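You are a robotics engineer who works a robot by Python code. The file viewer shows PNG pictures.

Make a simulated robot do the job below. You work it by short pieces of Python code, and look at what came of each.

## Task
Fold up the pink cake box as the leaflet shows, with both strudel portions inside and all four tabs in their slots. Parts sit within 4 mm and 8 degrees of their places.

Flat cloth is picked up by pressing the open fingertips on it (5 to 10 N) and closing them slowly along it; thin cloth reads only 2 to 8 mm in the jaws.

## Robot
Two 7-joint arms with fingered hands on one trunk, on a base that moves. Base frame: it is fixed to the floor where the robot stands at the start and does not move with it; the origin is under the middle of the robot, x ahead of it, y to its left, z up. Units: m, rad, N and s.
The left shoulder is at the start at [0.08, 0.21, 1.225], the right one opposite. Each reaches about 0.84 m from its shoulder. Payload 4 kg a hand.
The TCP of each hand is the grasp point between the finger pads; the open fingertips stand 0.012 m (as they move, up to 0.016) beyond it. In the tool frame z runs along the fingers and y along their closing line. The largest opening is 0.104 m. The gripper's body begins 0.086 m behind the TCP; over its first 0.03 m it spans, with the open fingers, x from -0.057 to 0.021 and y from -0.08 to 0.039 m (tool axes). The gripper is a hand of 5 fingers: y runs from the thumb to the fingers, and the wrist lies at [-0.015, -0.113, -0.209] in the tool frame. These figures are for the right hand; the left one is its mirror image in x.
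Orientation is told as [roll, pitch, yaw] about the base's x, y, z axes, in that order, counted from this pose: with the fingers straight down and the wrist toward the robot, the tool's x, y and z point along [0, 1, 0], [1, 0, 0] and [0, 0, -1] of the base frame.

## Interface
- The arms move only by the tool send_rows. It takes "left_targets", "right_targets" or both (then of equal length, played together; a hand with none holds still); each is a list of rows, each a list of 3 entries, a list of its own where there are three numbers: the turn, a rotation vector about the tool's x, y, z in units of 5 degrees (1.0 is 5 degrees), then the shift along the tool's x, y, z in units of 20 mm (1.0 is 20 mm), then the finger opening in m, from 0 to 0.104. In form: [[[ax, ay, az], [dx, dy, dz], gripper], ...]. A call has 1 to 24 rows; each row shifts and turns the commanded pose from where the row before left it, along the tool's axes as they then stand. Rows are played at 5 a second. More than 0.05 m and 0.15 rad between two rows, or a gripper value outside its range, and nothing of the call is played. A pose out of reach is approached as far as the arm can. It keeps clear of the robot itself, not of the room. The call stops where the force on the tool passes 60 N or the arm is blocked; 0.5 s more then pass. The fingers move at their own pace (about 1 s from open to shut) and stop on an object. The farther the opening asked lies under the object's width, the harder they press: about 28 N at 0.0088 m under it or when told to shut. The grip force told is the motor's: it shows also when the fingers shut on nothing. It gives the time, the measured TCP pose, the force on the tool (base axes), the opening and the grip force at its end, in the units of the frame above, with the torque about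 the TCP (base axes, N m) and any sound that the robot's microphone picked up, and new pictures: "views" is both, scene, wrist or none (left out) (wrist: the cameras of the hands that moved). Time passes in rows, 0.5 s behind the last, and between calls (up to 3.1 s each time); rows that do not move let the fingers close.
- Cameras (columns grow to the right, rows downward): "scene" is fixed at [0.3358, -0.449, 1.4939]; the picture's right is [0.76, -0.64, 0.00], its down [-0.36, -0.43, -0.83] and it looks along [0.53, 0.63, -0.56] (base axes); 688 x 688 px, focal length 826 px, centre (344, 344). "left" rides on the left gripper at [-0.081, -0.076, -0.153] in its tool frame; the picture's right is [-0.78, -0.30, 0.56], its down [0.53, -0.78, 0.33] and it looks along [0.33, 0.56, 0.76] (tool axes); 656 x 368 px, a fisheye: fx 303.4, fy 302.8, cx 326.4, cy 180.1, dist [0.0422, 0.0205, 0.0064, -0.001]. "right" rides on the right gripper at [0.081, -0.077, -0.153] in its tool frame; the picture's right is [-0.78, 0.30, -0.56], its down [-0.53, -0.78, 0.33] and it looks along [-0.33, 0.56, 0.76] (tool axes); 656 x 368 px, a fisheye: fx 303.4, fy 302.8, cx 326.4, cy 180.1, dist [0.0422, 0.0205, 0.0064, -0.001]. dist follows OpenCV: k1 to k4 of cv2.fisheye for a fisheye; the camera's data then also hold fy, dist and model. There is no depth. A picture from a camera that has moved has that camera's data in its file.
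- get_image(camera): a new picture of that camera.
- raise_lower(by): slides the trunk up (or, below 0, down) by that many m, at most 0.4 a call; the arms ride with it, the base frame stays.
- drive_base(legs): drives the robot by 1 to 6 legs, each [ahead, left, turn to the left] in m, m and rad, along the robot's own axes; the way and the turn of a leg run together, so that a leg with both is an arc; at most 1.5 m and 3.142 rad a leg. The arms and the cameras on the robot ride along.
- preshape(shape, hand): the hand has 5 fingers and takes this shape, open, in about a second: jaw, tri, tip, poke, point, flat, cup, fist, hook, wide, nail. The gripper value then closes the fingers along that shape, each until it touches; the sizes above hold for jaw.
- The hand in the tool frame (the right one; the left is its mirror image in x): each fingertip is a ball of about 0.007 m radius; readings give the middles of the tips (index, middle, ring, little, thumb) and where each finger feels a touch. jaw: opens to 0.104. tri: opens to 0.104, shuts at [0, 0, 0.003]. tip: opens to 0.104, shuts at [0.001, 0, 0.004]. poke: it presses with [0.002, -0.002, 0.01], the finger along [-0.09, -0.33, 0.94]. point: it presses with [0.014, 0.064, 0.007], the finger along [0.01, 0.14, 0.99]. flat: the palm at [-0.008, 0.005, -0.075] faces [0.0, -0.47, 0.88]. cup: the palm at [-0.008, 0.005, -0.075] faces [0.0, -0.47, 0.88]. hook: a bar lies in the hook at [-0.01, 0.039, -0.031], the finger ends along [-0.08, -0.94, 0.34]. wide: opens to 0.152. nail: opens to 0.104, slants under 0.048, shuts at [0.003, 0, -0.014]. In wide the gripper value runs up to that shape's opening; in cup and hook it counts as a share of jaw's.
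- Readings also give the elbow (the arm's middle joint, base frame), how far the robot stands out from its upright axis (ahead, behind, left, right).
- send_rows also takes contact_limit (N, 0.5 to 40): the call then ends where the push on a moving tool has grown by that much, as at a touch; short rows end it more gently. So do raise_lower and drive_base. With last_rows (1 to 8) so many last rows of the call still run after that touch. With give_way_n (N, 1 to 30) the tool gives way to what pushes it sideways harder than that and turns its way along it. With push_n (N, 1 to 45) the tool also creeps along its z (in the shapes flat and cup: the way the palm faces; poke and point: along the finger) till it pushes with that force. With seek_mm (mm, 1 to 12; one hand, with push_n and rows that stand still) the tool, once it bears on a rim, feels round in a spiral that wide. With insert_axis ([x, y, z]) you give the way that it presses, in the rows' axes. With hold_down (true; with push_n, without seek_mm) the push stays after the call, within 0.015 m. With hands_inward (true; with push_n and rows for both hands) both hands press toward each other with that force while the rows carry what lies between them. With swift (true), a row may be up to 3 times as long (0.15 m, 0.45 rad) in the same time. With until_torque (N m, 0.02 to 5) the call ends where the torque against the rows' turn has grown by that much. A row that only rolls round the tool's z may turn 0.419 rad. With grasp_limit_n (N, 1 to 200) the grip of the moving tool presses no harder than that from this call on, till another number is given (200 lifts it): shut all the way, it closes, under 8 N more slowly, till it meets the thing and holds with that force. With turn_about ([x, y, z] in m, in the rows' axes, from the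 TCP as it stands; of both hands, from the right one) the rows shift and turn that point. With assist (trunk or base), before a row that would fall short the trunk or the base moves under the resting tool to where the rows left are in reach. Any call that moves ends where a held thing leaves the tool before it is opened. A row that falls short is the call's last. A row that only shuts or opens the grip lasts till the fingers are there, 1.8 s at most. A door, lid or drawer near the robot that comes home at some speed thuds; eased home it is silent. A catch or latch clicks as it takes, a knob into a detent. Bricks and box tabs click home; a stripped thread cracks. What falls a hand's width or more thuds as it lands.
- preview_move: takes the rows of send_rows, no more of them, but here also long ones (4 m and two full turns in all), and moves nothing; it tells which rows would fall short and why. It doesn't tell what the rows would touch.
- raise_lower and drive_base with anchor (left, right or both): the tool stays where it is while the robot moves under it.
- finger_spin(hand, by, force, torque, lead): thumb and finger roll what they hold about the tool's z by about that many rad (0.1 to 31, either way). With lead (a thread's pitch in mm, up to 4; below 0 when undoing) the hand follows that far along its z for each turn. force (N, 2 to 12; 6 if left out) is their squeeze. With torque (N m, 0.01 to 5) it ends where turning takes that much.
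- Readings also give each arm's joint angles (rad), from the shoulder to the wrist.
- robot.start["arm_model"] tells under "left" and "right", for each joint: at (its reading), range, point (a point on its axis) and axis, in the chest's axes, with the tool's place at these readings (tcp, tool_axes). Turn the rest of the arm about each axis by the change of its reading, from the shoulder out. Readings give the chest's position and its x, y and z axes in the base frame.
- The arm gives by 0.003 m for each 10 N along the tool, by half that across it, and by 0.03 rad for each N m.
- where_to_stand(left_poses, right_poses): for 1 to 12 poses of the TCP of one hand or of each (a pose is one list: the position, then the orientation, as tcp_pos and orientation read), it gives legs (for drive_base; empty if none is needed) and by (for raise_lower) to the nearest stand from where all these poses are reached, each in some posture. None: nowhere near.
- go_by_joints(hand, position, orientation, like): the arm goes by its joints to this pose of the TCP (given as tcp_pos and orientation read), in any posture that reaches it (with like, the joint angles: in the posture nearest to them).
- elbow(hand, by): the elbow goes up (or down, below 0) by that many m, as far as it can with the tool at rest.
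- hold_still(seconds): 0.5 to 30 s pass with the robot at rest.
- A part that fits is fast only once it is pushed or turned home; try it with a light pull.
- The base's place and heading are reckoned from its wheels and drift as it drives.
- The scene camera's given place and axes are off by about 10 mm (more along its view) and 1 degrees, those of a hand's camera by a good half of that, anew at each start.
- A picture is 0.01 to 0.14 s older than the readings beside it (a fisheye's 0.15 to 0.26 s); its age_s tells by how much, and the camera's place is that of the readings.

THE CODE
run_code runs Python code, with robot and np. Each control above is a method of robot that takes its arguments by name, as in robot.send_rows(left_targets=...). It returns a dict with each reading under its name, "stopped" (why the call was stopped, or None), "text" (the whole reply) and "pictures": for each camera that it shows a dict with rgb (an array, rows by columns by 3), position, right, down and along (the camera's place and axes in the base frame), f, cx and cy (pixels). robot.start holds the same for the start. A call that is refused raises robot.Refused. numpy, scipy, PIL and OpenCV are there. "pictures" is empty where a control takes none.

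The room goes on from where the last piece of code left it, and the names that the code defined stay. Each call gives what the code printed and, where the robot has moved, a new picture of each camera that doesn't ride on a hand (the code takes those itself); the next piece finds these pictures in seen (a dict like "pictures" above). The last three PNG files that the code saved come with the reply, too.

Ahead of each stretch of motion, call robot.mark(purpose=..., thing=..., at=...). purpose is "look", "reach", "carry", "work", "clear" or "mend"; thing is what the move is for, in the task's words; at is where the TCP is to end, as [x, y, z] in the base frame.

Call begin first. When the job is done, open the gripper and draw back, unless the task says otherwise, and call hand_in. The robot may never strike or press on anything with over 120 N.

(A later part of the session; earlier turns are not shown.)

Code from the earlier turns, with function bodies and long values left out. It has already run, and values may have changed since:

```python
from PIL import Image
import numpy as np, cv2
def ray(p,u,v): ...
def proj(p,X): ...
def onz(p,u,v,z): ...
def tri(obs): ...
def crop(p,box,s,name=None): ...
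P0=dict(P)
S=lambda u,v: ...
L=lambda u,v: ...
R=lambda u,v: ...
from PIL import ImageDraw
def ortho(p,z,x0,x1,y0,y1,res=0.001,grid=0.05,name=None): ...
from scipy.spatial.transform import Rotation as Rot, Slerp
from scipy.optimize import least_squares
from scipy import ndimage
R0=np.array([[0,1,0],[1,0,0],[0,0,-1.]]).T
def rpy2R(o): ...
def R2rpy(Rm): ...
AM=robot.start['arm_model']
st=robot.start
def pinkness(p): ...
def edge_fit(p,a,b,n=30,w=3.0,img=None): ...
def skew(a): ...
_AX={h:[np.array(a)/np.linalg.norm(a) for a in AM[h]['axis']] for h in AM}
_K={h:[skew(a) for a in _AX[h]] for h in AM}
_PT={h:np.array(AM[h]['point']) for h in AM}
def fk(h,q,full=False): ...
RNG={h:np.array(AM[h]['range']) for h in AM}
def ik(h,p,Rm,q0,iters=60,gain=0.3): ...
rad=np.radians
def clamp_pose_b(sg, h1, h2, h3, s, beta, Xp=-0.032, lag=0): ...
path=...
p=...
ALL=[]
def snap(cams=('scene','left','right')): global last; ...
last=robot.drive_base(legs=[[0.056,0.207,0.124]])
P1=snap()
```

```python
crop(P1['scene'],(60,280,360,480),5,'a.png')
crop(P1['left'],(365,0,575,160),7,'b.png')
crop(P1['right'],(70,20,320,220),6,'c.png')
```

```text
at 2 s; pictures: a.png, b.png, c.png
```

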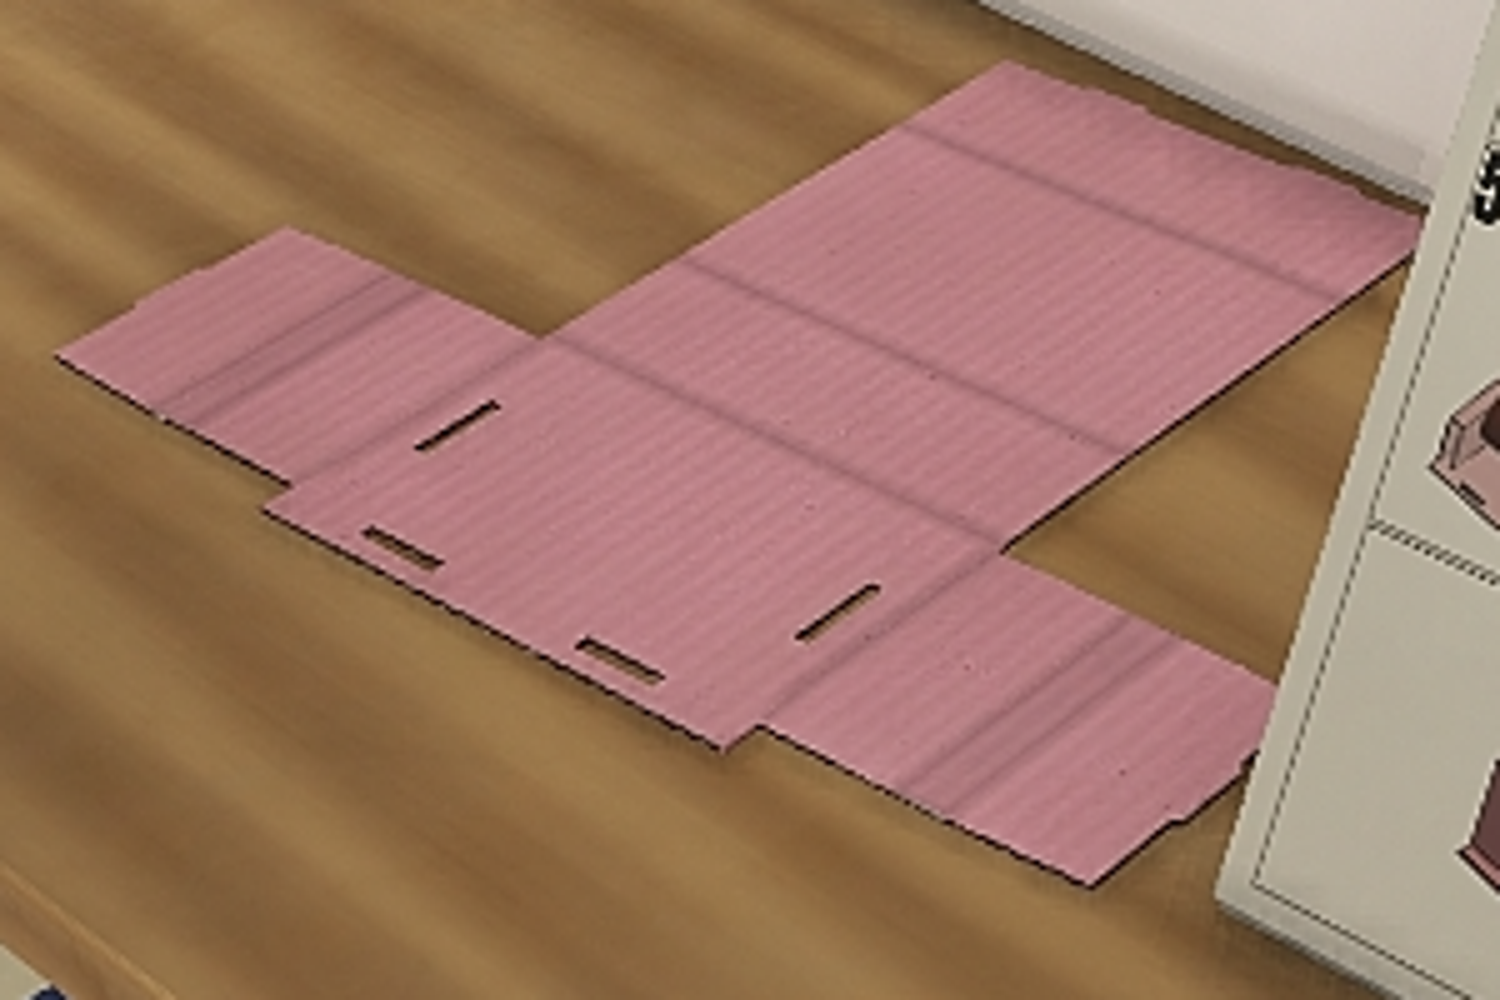

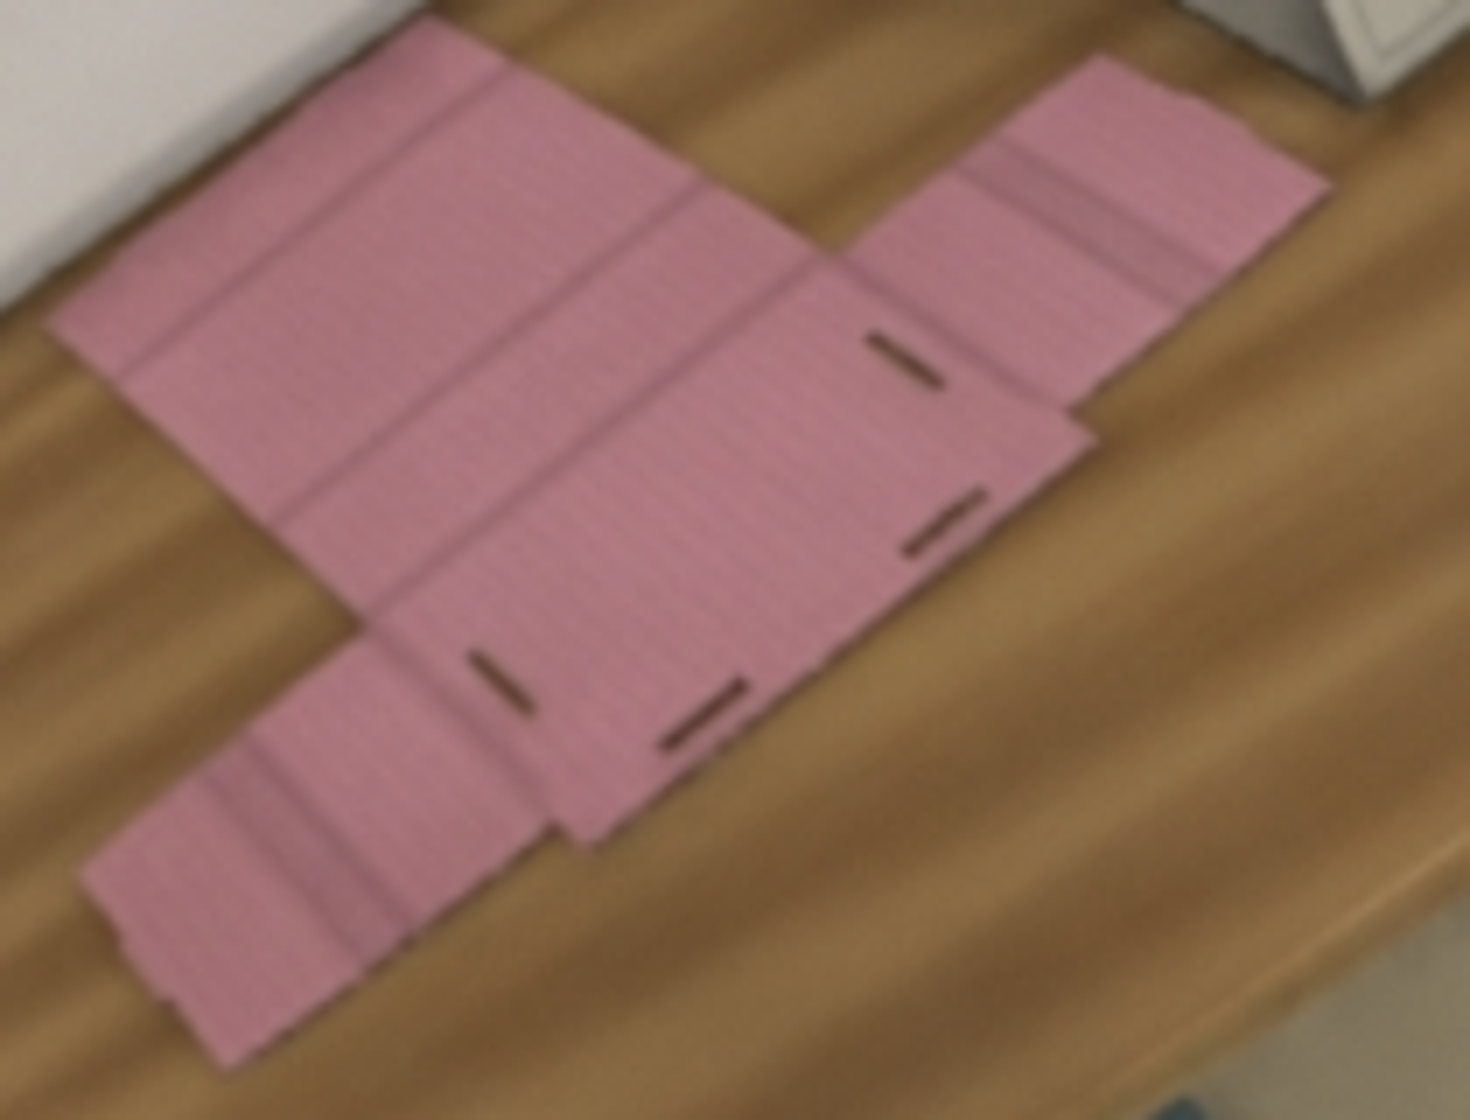

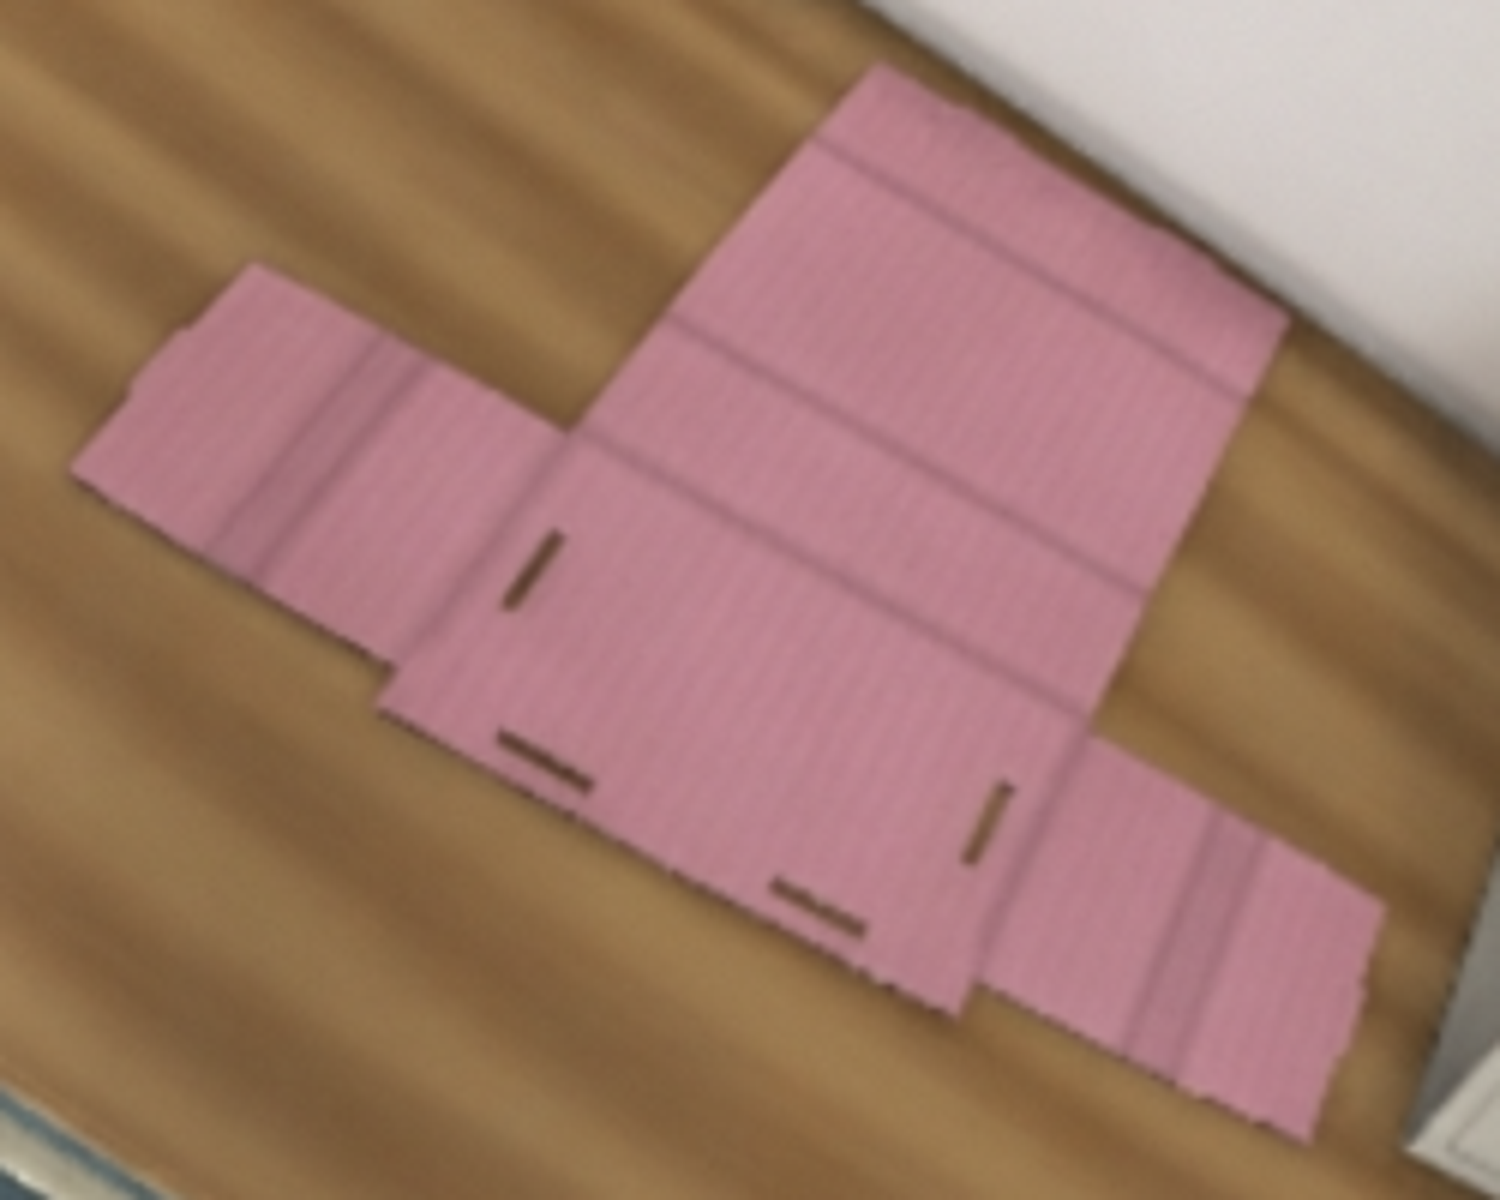

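```python
def tool(rd,h): return np.array(rd[h+'_tcp_pos']),rpy2R(rd[h+'_orientation'])
def tips(rd,h):
    t,Rm=tool(rd,h); return np.array(rd[h+'_fingertips'])@Rm.T+t
def show_tips(p,h,box,s,cam=None):
    im=crop(p,box,s); d=ImageDraw.Draw(im); cam=cam or p
    for X in tips(p['read'],h):
        u=(proj(cam,X)-box[:2])*s; r=0.007/np.linalg.norm(X-cam['position'])*cam['f']*s
        d.ellipse([u[0]-r,u[1]-r,u[0]+r,u[1]+r],outline='red'); d.point(tuple(u),fill='red')
    return im
def hcat(ims,name):
    W=sum(i.width for i in ims);H=max(i.height for i in ims);o=Image.new('RGB',(W,H));x=0
    for i in ims:o.paste(i,(x,0));x+=i.width
    o.save(name)
hcat([show_tips(P1['left'],'left',(250,130,410,360),4),show_tips(P1['right'],'right',(260,130,420,360),4)],'a.png')
show_tips(P1['scene'],'right',(0,150,220,320),6).save('b.png')
show_tips(P0['scene'],'right',(110,320,370,500),5).save('c.png')
```

```text
at 2 s; pictures: a.png, b.png, c.png
```

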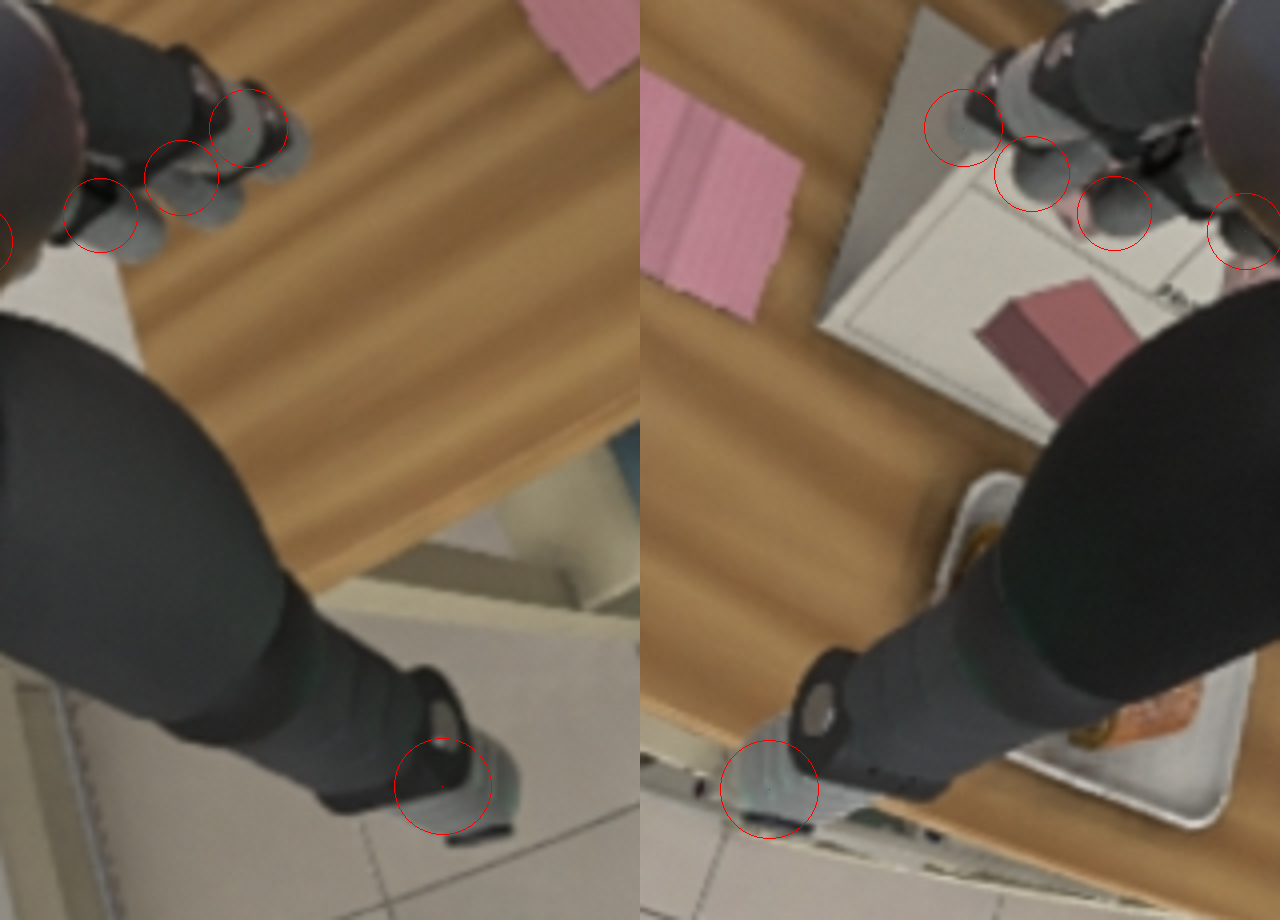

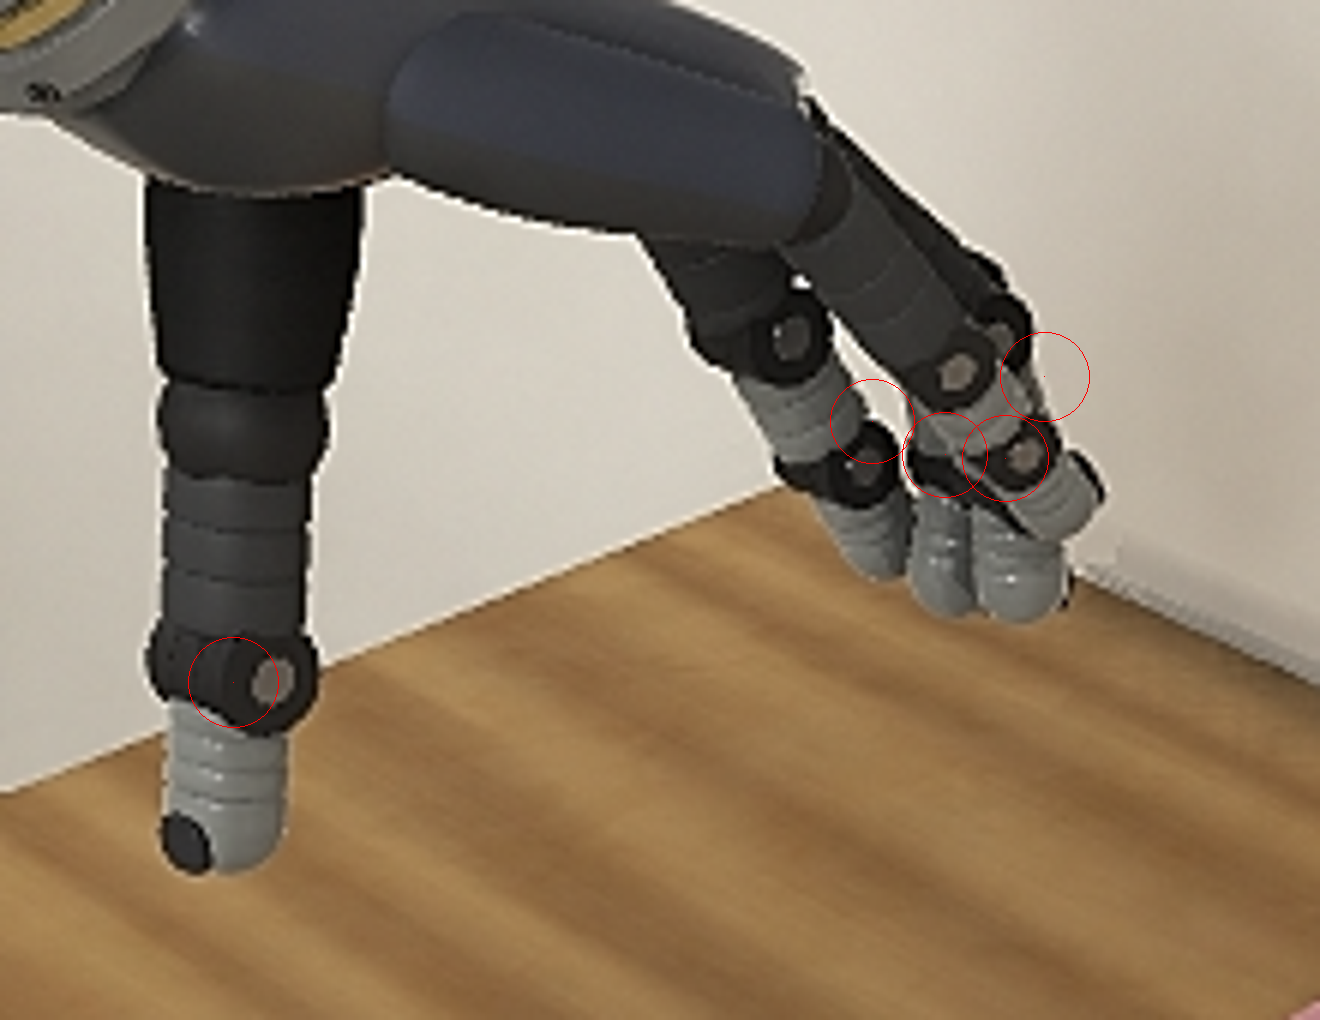

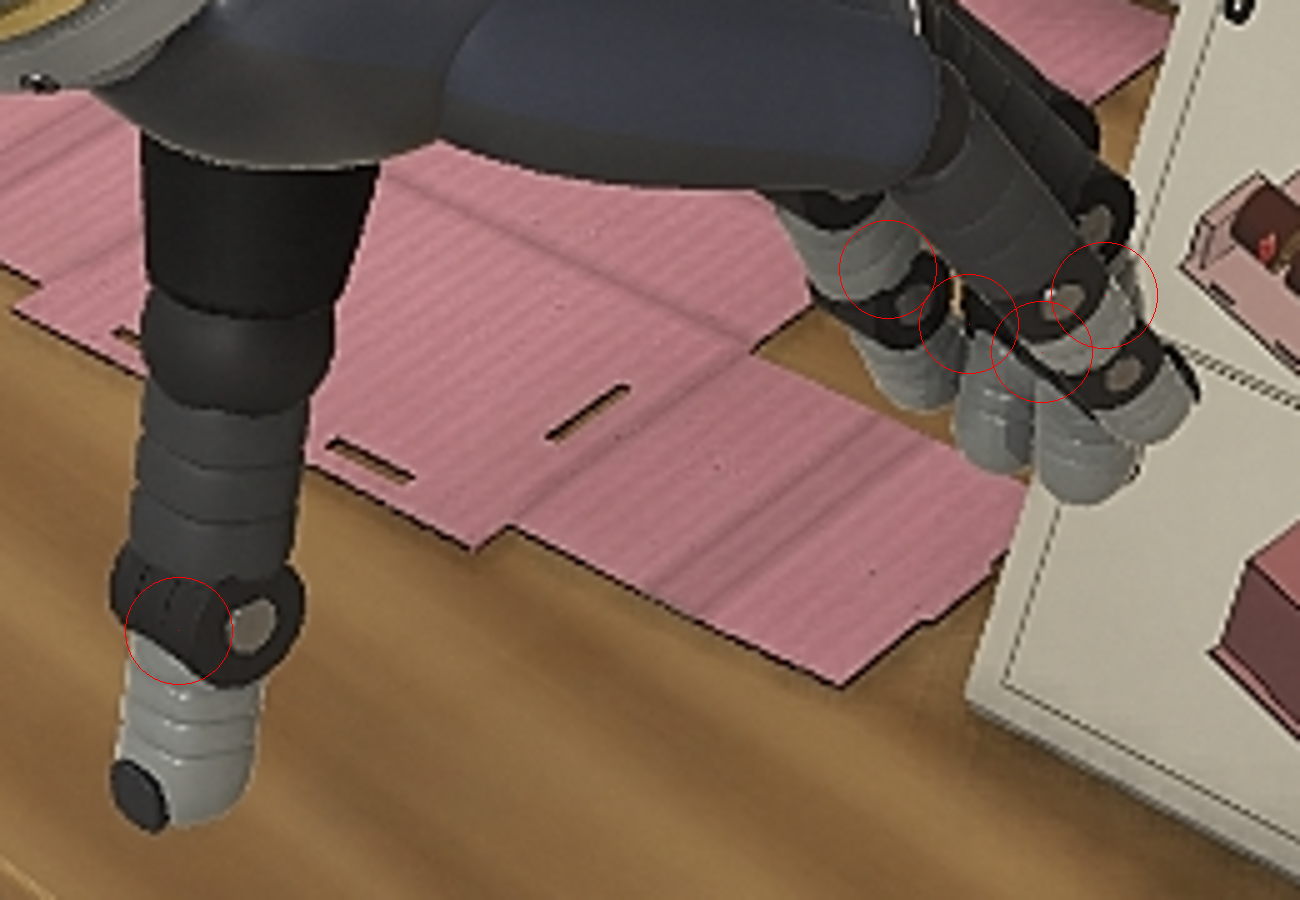

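```python
def corr(p,c):
    # c: 3 shifts, 3 turns in the camera's own axes
    A=np.stack([p['right'],p['down'],p['along']],1); U,_,Vt=np.linalg.svd(A); A=U@Vt
    A2=A@Rot.from_rotvec(c[3:6]).as_matrix(); q=dict(p)
    q['position']=p['position']+A@c[:3]; q['right'],q['down'],q['along']=A2.T; return q
def drift(X,d):
    c,s=np.cos(d[2]),np.sin(d[2]); X=np.asarray(X,float); return X@np.array([[c,s,0],[-s,c,0],[0,0,1]])+[d[0],d[1],0]
def cv(d,x0,y0,s): return {k:(x0+u/s,y0+v/s) for k,(u,v) in d.items()}
oS=cv(dict(lipR=(724,747),lipL=(264,509),w0fR=(762,724),w0fL=(291,482),w0bR=(1002,551),w0bL=(541,338),w3fR=(1090,883),w3fL=(56,354),w3bL=(289,226),w1fR=(897,790),w2fR=(940,813),w1bR=(1125,617),w2bR=(1163,636),w1fL=(192,428),w2fL=(158,410),w1bL=(428,288),w2bL=(394,272),l1R=(1132,453),l1L=(677,258),l2R=(1338,302),l2L=(896,125),l3L=(1005,59),sR=(838,612),sL=(457,426),fR=(620,660),fL=(403,548)),60,280,5)
oL=cv(dict(lipR=(1098,438),lipL=(590,850),w0fR=(1068,410),w0fL=(553,818),w0bR=(836,257),w0bL=(364,627),w3fR=(1334,185),w3bR=(1098,52),w3fL=(228,1070),w3bL=(76,875),w1fR=(1185,309),w2fR=(1224,278),w1bR=(954,169),w2bR=(994,135),w1fL=(413,926),w2fL=(372,960),w1bL=(242,735),w2bL=(202,768),l1R=(708,180),l1L=(271,529),l2R=(515,63),l2L=(116,383),l3R=(429,12),l3L=(44,322),sR=(905,361),sL=(502,683),fR=(944,523),fL=(704,716)),365,0,7)
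oR=cv(dict(lipR=(958,1018),lipL=(377,707),w0fR=(978,982),w0fL=(397,665),w0bR=(1089,735),w0bL=(569,433),w3fR=(1312,1143),w3bR=(1386,906),w3fL=(71,468),w3bL=(253,260),w1fR=(1126,1058),w2fR=(1176,1082),w1bR=(1219,808),w2bR=(1265,835),w1fL=(250,580),w2fL=(206,552),w1bL=(428,357),w2bL=(386,334),l1R=(1147,598),l1L=(668,315),l2R=(1249,401),l2L=(812,137),l3R=(1291,319),l3L=(880,61),sR=(988,823),sL=(533,571),fR=(818,908),fL=(545,761)),70,20,6)
oL0=cv(dict(lipR=(892,548),lipL=(452,984),w0bR=(708,364),w3fR=(1136,255),w3bR=(961,124),sR=(748,478),fR=(756,647),fL=(546,852),l3R=(438,113),l3L=(125,443),w3bL=(102,995),l1R=(622,290),l2R=(493,168)),250,60,7)
oR0=cv(dict(lipR=(663,502),lipL=(63,246),w0bR=(870,235),w3fR=(1084,628),w3bR=(1220,396),sR=(730,318),fR=(517,400),fL=(235,280),sL=(254,116),l1R=(966,112),w0fR=(694,465),w0fL=(88,209)),0,0,7)
DN=['W','lip','wb','w1','w2','w3','xb','l1','l2','l3','sy','fx','fy','lw','ll']
D0=np.array([0.086,0.053,0.042,0.045,0.014,0.045,0.044,0.046,0.092,0.046,0.072,0.045,0.042,0.002,0.002])
def flatpts(D):
    d=dict(zip(DN,D)); o={}
    for s,sg in (('R',-1),('L',1)):
        o['lip'+s]=[-d['lip'],sg*d['W'],0]; y=d['W']; tot=d['w1']+d['w2']+d['w3']
        for i in range(4):
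            if i:y+=d['w%d'%i]
            z=d['lw']*((y-d['W'])/tot)**2
            o['w%df'%i+s]=[-d['wb'],sg*y,z]; o['w%db'%i+s]=[d['wb'],sg*y,z]
        x=d['xb']
        for i in (1,2,3):
            x+=d['l%d'%i]; o['l%d'%i+s]=[x,sg*d['W'],d['ll']*(i==3)]
        o['s'+s]=[0,sg*d['sy'],-0.0003]; o['f'+s]=[-d['fx'],sg*d['fy'],-0.0003]
    return o
def b2w(B,X):
    c,s=np.cos(B[3]),np.sin(B[3]); return np.asarray(X,float)@np.array([[c,s,0],[-s,c,0],[0,0,1]])+B[:3]
tipobs=[(P1['scene'],'right',[0,1,2,3,4],np.array([(880,540),(948,575),(1020,580),(1058,497),(226,822)])/6+[0,150],0),
(P0['scene'],'right',[0,1,2,3,4],np.array([(915,365),(1000,427),(1085,455),(1148,398),(183,768)])/5+[110,320],1),
(P1['left'],'left',[0,1,2,4],np.array([(275,145),(210,193),(130,228),(472,790)])/4+[250,130],0),
(P1['right'],'right',[0,1,2,4],np.array([(345,117),(407,168),(488,203),(140,778)])/4+[260,130],0)]
def unpack(x): return dict(scene=x[0:6],left=x[6:12],right=x[12:18]),x[18:21],x[21:25],x[25:25+len(DN)]
def res1(x,verbose=False):
    C,dr,B,D=unpack(x); fp=flatpts(D); r=[]
    for p,o,old in [(P1['scene'],oS,0),(P1['left'],oL,0),(P1['right'],oR,0),(P0['left'],oL0,1),(P0['right'],oR0,1)]:
        X=b2w(B,[fp[k] for k in o])
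        if old: X=drift(X,dr)
        e=proj(corr(p,C[p['cam']]),X)-np.array(list(o.values())); r.append(e.ravel()/0.4)
        if verbose: print(p['cam'],old,e.std().round(2),np.abs(e).max().round(2))
    for p,h,idx,uv,old in tipobs:
        X=tips(p['read'],h)[idx]
        if old: X=drift(X,-dr)
        e=proj(corr(p,C[p['cam']]),X)-uv; r.append(e.ravel()/1.5)
        if verbose: print('tips',p['cam'],e.round(1).tolist())
    r+= [C['scene']/[.01,.01,.02,.017,.017,.017],C['left']/[.005,.005,.007,.01,.01,.01],C['right']/[.005,.005,.007,.01,.01,.01],dr/[.004,.004,.006]]
    return np.concatenate(r)
x0=np.r_[np.zeros(21),0.745,0.365,0.84,0.22,D0]
s1=least_squares(res1,x0,x_scale=0.01); res1(s1.x,True)
CAL,dr,B,DIM=unpack(s1.x); sd=np.sqrt(np.diag(np.linalg.inv(s1.jac.T@s1.jac)))
print({k:v.round(4) for k,v in CAL.items()},dr.round(4)); print(B.round(4),sd[21:25].round(4)); print(dict(zip(DN,(DIM*1000).round(1))),sd[25:].round(4))
```

```text
scene 0 0.57 1.9
left 0 0.38 1.15
right 0 0.46 1.24
left 1 0.38 0.86
right 1 0.4 0.97
tips scene [[-0.9, 1.0], [0.1, 0.5], [-1.5, 0.1], [-1.3, -0.0], [0.0, 0.3]]
tips scene [[0.6, 1.6], [0.4, 0.3], [-1.3, 0.3], [-1.1, -0.1], [2.1, -1.4]]
tips left [[0.4, 0.6], [0.1, 0.5], [0.2, 0.8], [-1.8, -0.8]]
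tips right [[-1.1, 0.3], [0.3, -1.1], [0.7, 0.1], [2.9, -0.0]]
{'scene': array([-0.0057, -0.0025,  0.0169,  0.0203, -0.0001,  0.0185]), 'left': array([-0.0027, -0.0007, -0.0059,  0.0111, -0.0096, -0.0064]), 'right': array([-0.002 ,  0.0013, -0.0003, -0.002 , -0.0052,  0.0029])} [-0.0004 -0.0039  0.003 ]
[0.7475 0.3616 0.862  0.2141] [0.0013 0.0007 0.0013 0.0027]
{'W': np.float64(84.4), 'lip': np.float64(54.8), 'wb': np.float64(41.8), 'w1': np.float64(44.9), 'w2': np.float64(14.2), 'w3': np.float64(44.3), 'xb': np.float64(7219.4), 'l1': np.float64(-7124.1), 'l2': np.float64(91.2), 'l3': np.float64(48.9), 'sy': np.float64(70.0), 'fx': np.float64(45.4), 'fy': np.float64(39.8), 'lw': np.float64(-0.0), 'll': np.float64(-1.1)} [3.0000000e-04 3.0000000e-04 2.0000000e-04 3.0000000e-04 3.0000000e-04
 3.0000000e-04 4.9384043e+03 4.9384034e+03 6.0000000e-04 9.0000000e-04
 3.0000000e-04 3.0000000e-04 2.0000000e-04 3.0000000e-04 7.0000000e-04]
at 2 s; pictures: none, as the robot has not moved
```

```python
C,dr,B,D=unpack(s1.x); fp=flatpts(D)
for p,o in [(P1['scene'],oS),(P1['right'],oR),(P1['left'],oL)]:
    q=corr(p,C[p['cam']]); print(p['cam'])
    c,s=np.cos(B[3]),np.sin(B[3])
    print({k:tuple(((onz(q,*uv,B[2])-B[:3])@np.array([[c,-s],[s,c],[0,0]])*1000).round(1).tolist()) for k,uv in o.items()})
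def cam(p): return corr(p,CAL[p['cam']])
def orthoB(p,B,x0,x1,y0,y1,res=0.0005,z=0,grid=0.02,name=None):
    xs=np.arange(x1,x0,-res); ys=np.arange(y1,y0,-res)
    X=b2w(B,np.stack([*np.meshgrid(xs,ys,indexing='ij'),np.full((len(xs),len(ys)),z)],-1))
    uv=proj(cam(p),X).astype(np.float32)
    im=Image.fromarray(cv2.remap(p['rgb'],uv[...,0]-0.5,uv[...,1]-0.5,cv2.INTER_CUBIC)); d=ImageDraw.Draw(im)
    if grid:
        for x in np.arange(np.ceil(x0/grid)*grid,x1,grid):
            r=(x1-x)/res; d.text((2,r-5),'%d'%round(x*1000),fill='cyan')
            for y in np.arange(np.ceil(y0/grid)*grid,y1,grid):
                c=(y1-y)/res; d.line([(c-2,r),(c+2,r)],fill='cyan'); d.line([(c,r-2),(c,r+2)],fill='cyan')
        for y in np.arange(np.ceil(y0/grid)*grid,y1,grid):
            c=(y1-y)/res; d.text((c-10,2),'%d'%round(y*1000),fill='cyan')
    if name: im.save(name)
    return im
for c,n in zip(['scene','left','right'],'abc'): orthoB(P1[c],B,-0.26,0.28,-0.42,0.26,name=n+'.png')
```

```text
scene
{'lipR': (-54.8, -84.7), 'lipL': (-55.3, 82.9), 'w0fR': (-43.1, -85.9), 'w0fL': (-43.1, 86.7), 'w0bR': (43.6, -85.8), 'w0bL': (43.1, 84.3), 'w3fR': (-40.6, -188.2), 'w3fL': (-40.8, 187.7), 'w3bL': (41.2, 187.8), 'w1fR': (-42.2, -129.4), 'w2fR': (-42.4, -143.4), 'w1bR': (40.8, -129.4), 'w2bR': (40.4, -142.1), 'w1fL': (-42.2, 128.1), 'w2fL': (-42.0, 142.5), 'w1bL': (42.2, 129.5), 'w2bL': (42.3, 143.8), 'l1R': (96.4, -84.5), 'l1L': (94.5, 83.6), 'l2R': (186.0, -83.6), 'l2L': (185.8, 84.0), 'l3L': (234.8, 84.1), 'sR': (0.2, -69.7), 'sL': (0.2, 70.7), 'fR': (-45.6, -39.5), 'fL': (-45.6, 40.1)}
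right
{'lipR': (-54.6, -84.4), 'lipL': (-54.8, 83.4), 'w0fR': (-42.8, -85.3), 'w0fL': (-42.2, 85.3), 'w0bR': (41.5, -84.8), 'w0bL': (43.1, 84.4), 'w3fR': (-40.2, -188.4), 'w3bR': (40.8, -187.3), 'w3fL': (-39.6, 187.1), 'w3bL': (40.9, 188.1), 'w1fR': (-42.7, -130.1), 'w2fR': (-42.3, -145.5), 'w1bR': (41.8, -128.4), 'w2bR': (41.5, -144.3), 'w1fL': (-41.8, 129.8), 'w2fL': (-41.1, 143.7), 'w1bL': (41.8, 129.8), 'w2bL': (41.5, 143.6), 'l1R': (94.6, -82.7), 'l1L': (95.4, 82.9), 'l2R': (187.9, -83.5), 'l2L': (186.7, 83.9), 'l3R': (232.9, -83.3), 'l3L': (233.9, 83.7), 'sR': (0.6, -69.8), 'sL': (0.2, 69.9), 'fR': (-45.4, -39.4), 'fL': (-45.5, 39.9)}
left
{'lipR': (-55.2, -84.2), 'lipL': (-55.8, 84.2), 'w0fR': (-43.3, -85.7), 'w0fL': (-41.9, 85.4), 'w0bR': (42.3, -84.2), 'w0bL': (44.2, 85.6), 'w3fR': (-41.6, -187.8), 'w3bR': (41.7, -187.6), 'w3fL': (-41.0, 187.6), 'w3bL': (39.8, 189.2), 'w1fR': (-42.0, -129.8), 'w2fR': (-42.2, -144.3), 'w1bR': (40.8, -128.4), 'w2bR': (41.5, -145.0), 'w1fL': (-41.2, 129.3), 'w2fL': (-41.6, 142.5), 'w1bL': (41.4, 130.1), 'w2bL': (41.2, 144.2), 'l1R': (94.8, -82.8), 'l1L': (94.6, 84.0), 'l2R': (187.6, -83.2), 'l2L': (187.2, 83.7), 'l3R': (235.2, -83.9), 'l3L': (234.7, 84.7), 'sR': (0.2, -69.8), 'sL': (0.3, 70.3), 'fR': (-46.1, -39.5), 'fL': (-46.1, 40.2)}
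at 2 s; pictures: a.png, b.png, c.png
```

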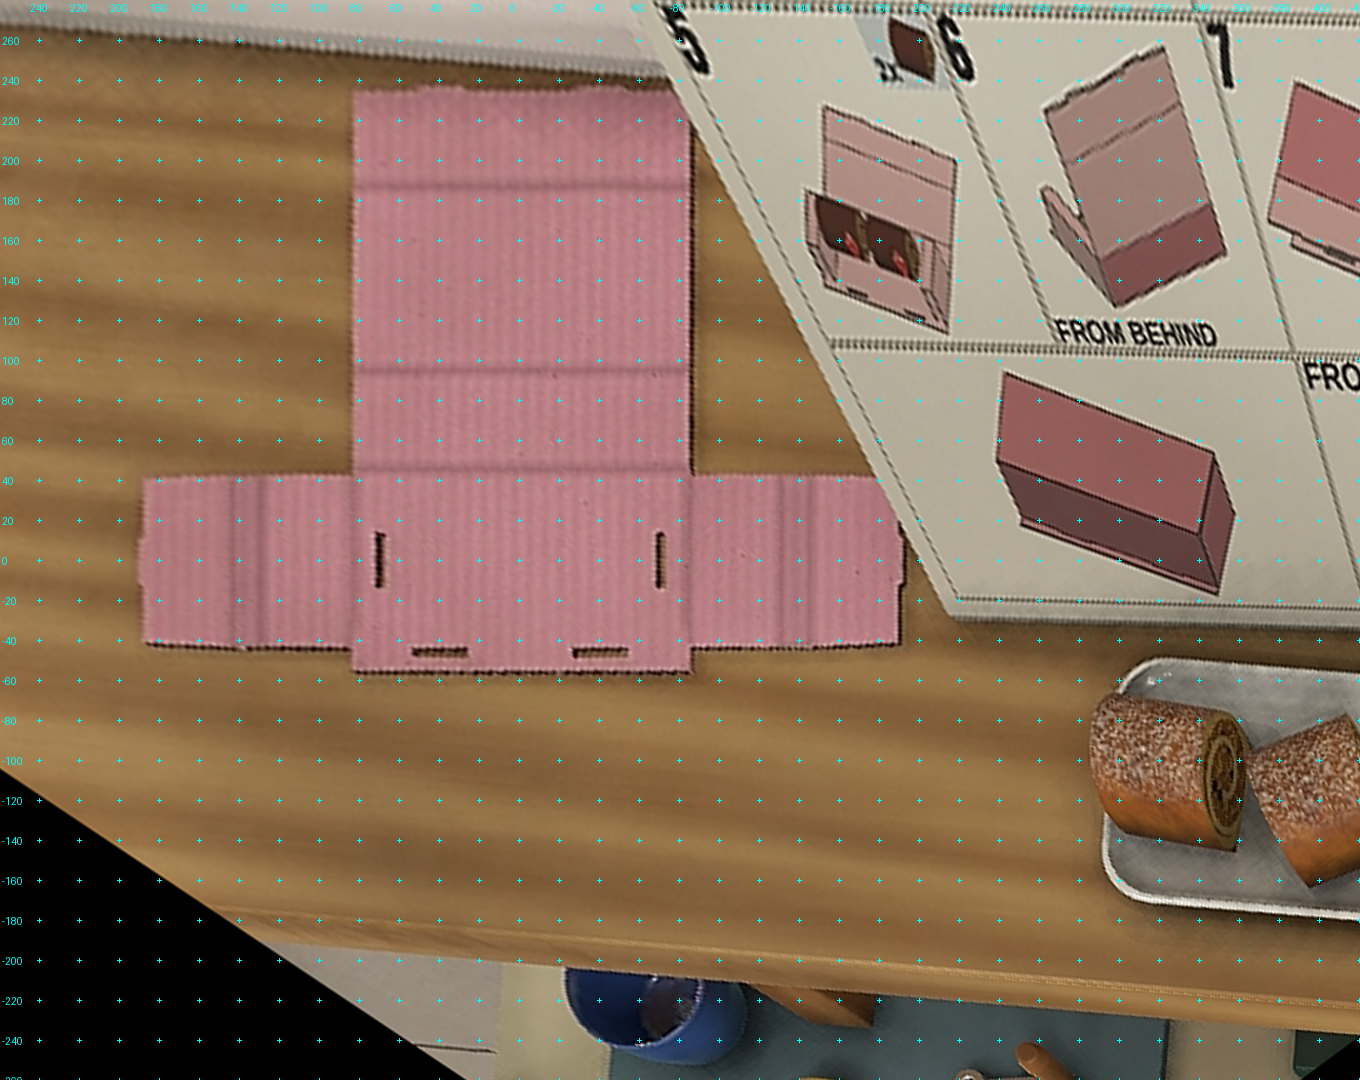

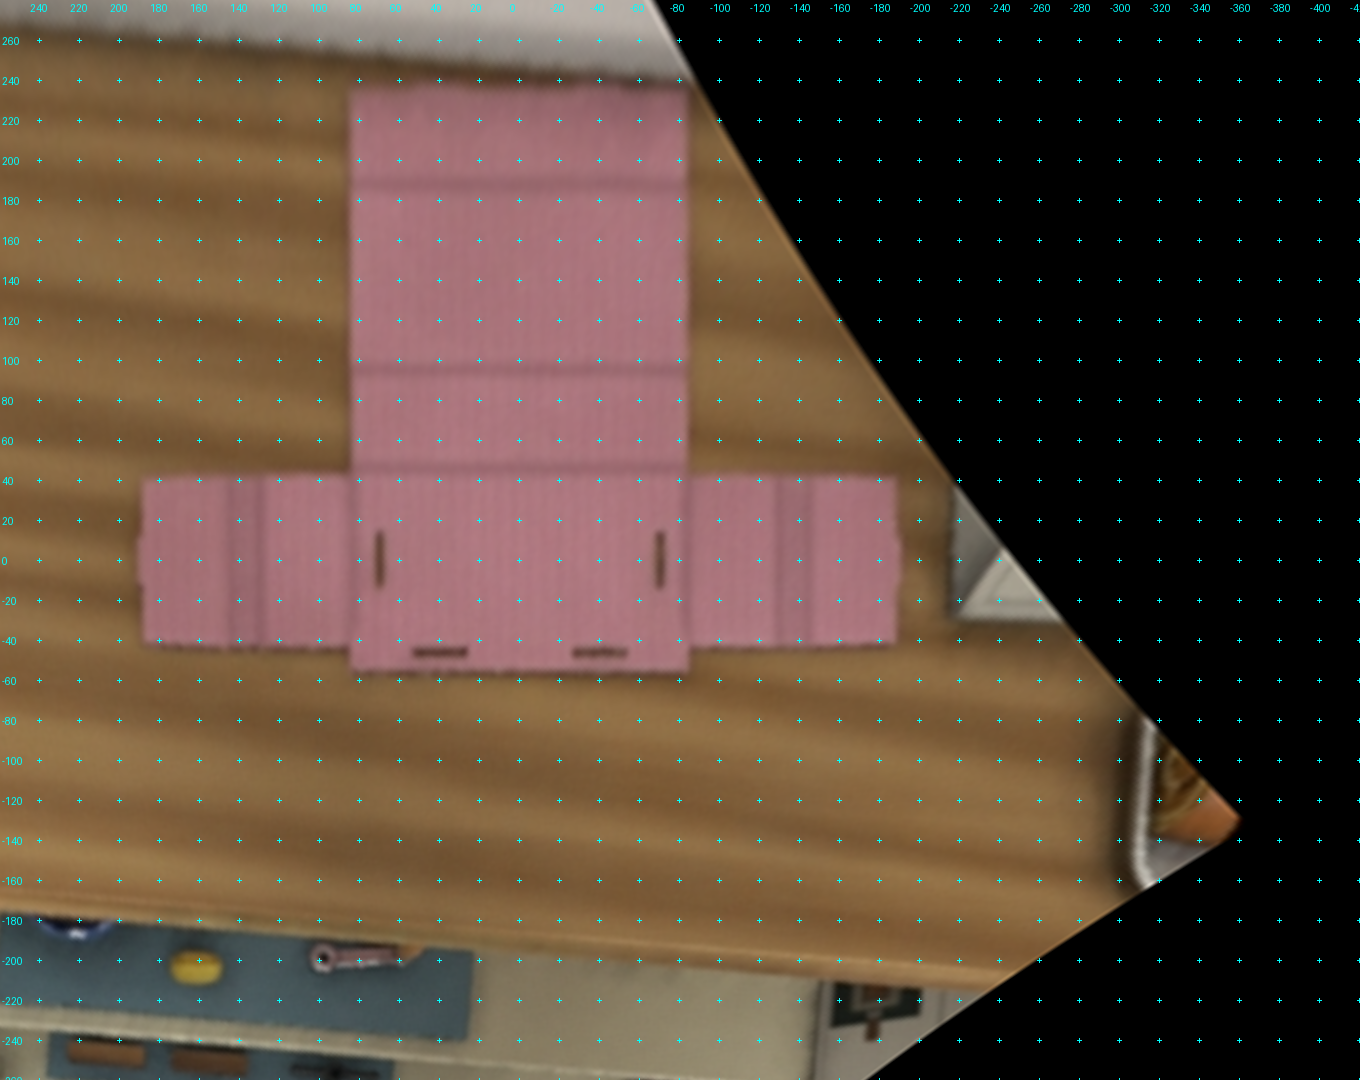

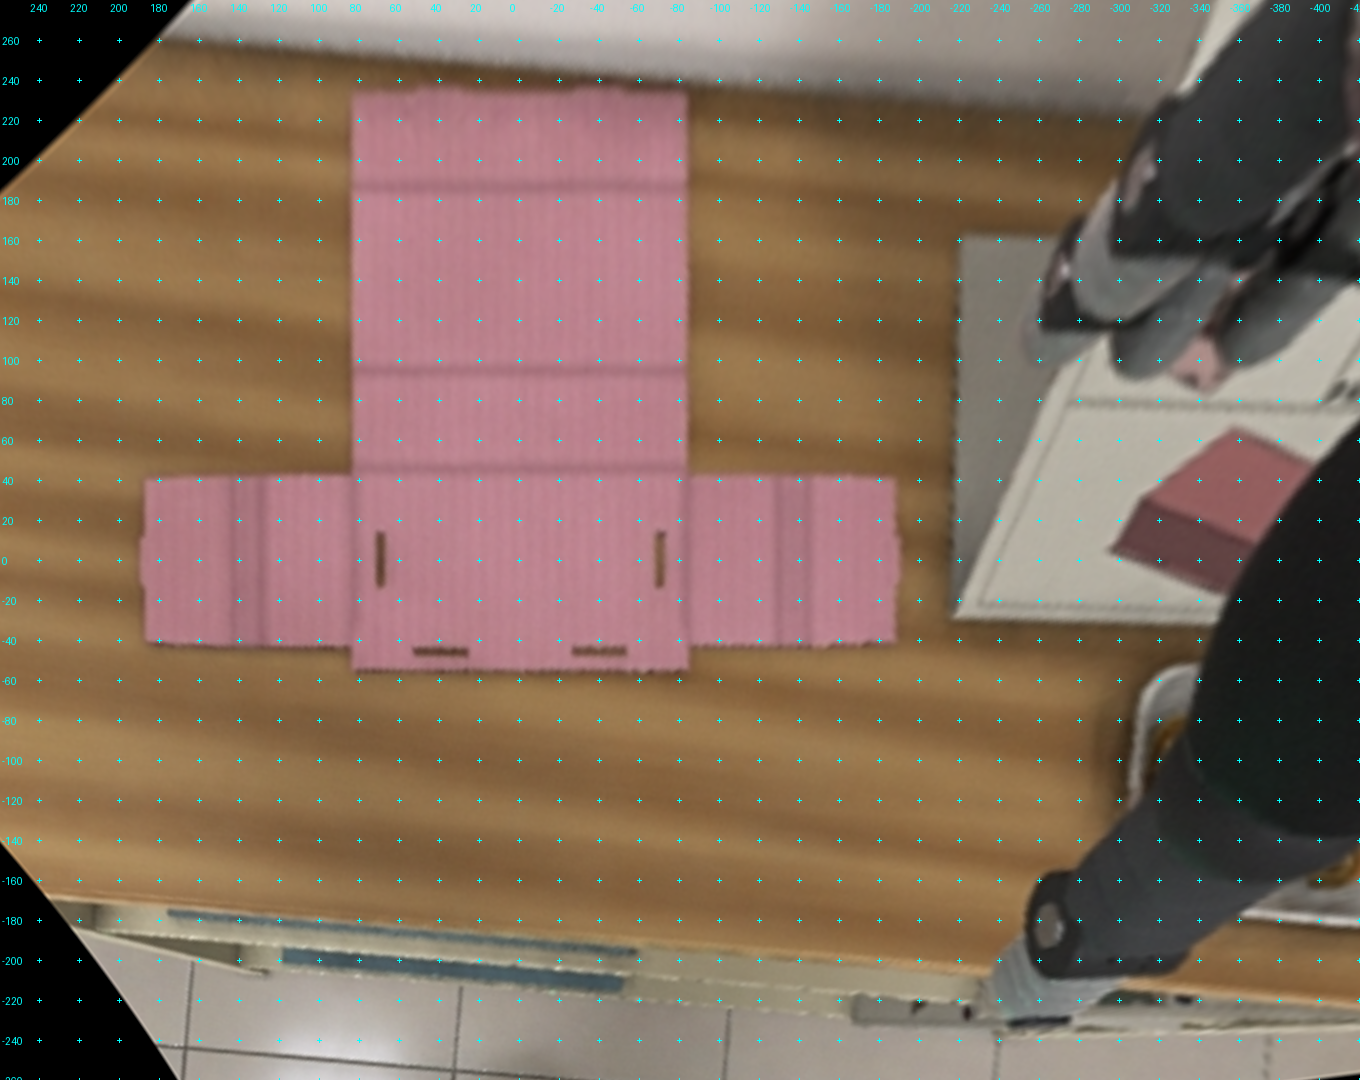

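```python
B0=B.copy()
robot.mark(purpose='reach',thing='cake box blank',at=[0.767,0.366,0.873])
last=robot.preshape(shape='tri',hand='left')
last=robot.preshape(shape='tri',hand='right')
print(last['text'])
P2=snap()
show_tips(P2['scene'],'right',(0,60,240,320),5,cam(P2['scene'])).save('a.png')
hcat([show_tips(P2['left'],'left',(150,100,410,368),3,cam(P2['left'])),show_tips(P2['right'],'right',(260,100,520,368),3,cam(P2['right']))],'b.png')
```

```text
clock: 4.1
left_tcp_pos: [0.4497, 0.5378, 1.1457]
left_orientation: [-0.001, 0.002, 0.124]
left_wrist_force: [-0.2, 0.5, -0.2]
left_torque: [-0.03, 0.0, -0.02]
left_width: 0.1021
left_gripper_force: 0.0
left_shape: tri
left_fingertips: [[-0.0092, 0.0582, 0.0032], [0.0091, 0.0591, 0.0035], [0.026, -0.0085, -0.0549], [0.036, -0.0083, -0.0607], [0.0002, -0.0597, 0.0019]]
left_joint angles: [0.93, 1.25, -0.668, 1.99, 1.04, -2.016, 0.545]
left_elbow: [0.2247, 0.6782, 1.1165]
right_tcp_pos: [0.6002, 0.2146, 1.1471]
right_orientation: [-0.003, 0.001, 0.124]
right_wrist_force: [0.1, -0.3, -0.2]
right_torque: [0.01, -0.03, -0.01]
right_width: 0.1019
right_gripper_force: 0.2
right_shape: tri
right_fingertips: [[0.0096, 0.0579, 0.0023], [-0.0085, 0.0589, 0.0035], [-0.0245, -0.0065, -0.0495], [-0.0376, -0.0098, -0.0571], [0.0006, -0.059, 0.002]]
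right_joint angles: [-0.531, 1.157, 0.25, 1.541, -0.483, -1.99, -0.003]
right_elbow: [0.3567, 0.1762, 1.084]
trunk travel left (down, up): [-0.6, 0.24]
robot x, y, heading: [0.0422, 0.2123, 0.12]
stands out: [0.63, 0.27, 0.52, 0.297]
chest position: [0.0469, 0.2107, 1.2241]
chest axes: [[0.9923, 0.124, -0.0027], [-0.124, 0.9923, -0.0012], [0.0025, 0.0015, 1.0]]
at 4 s; pictures: scene, a.png, b.png
```

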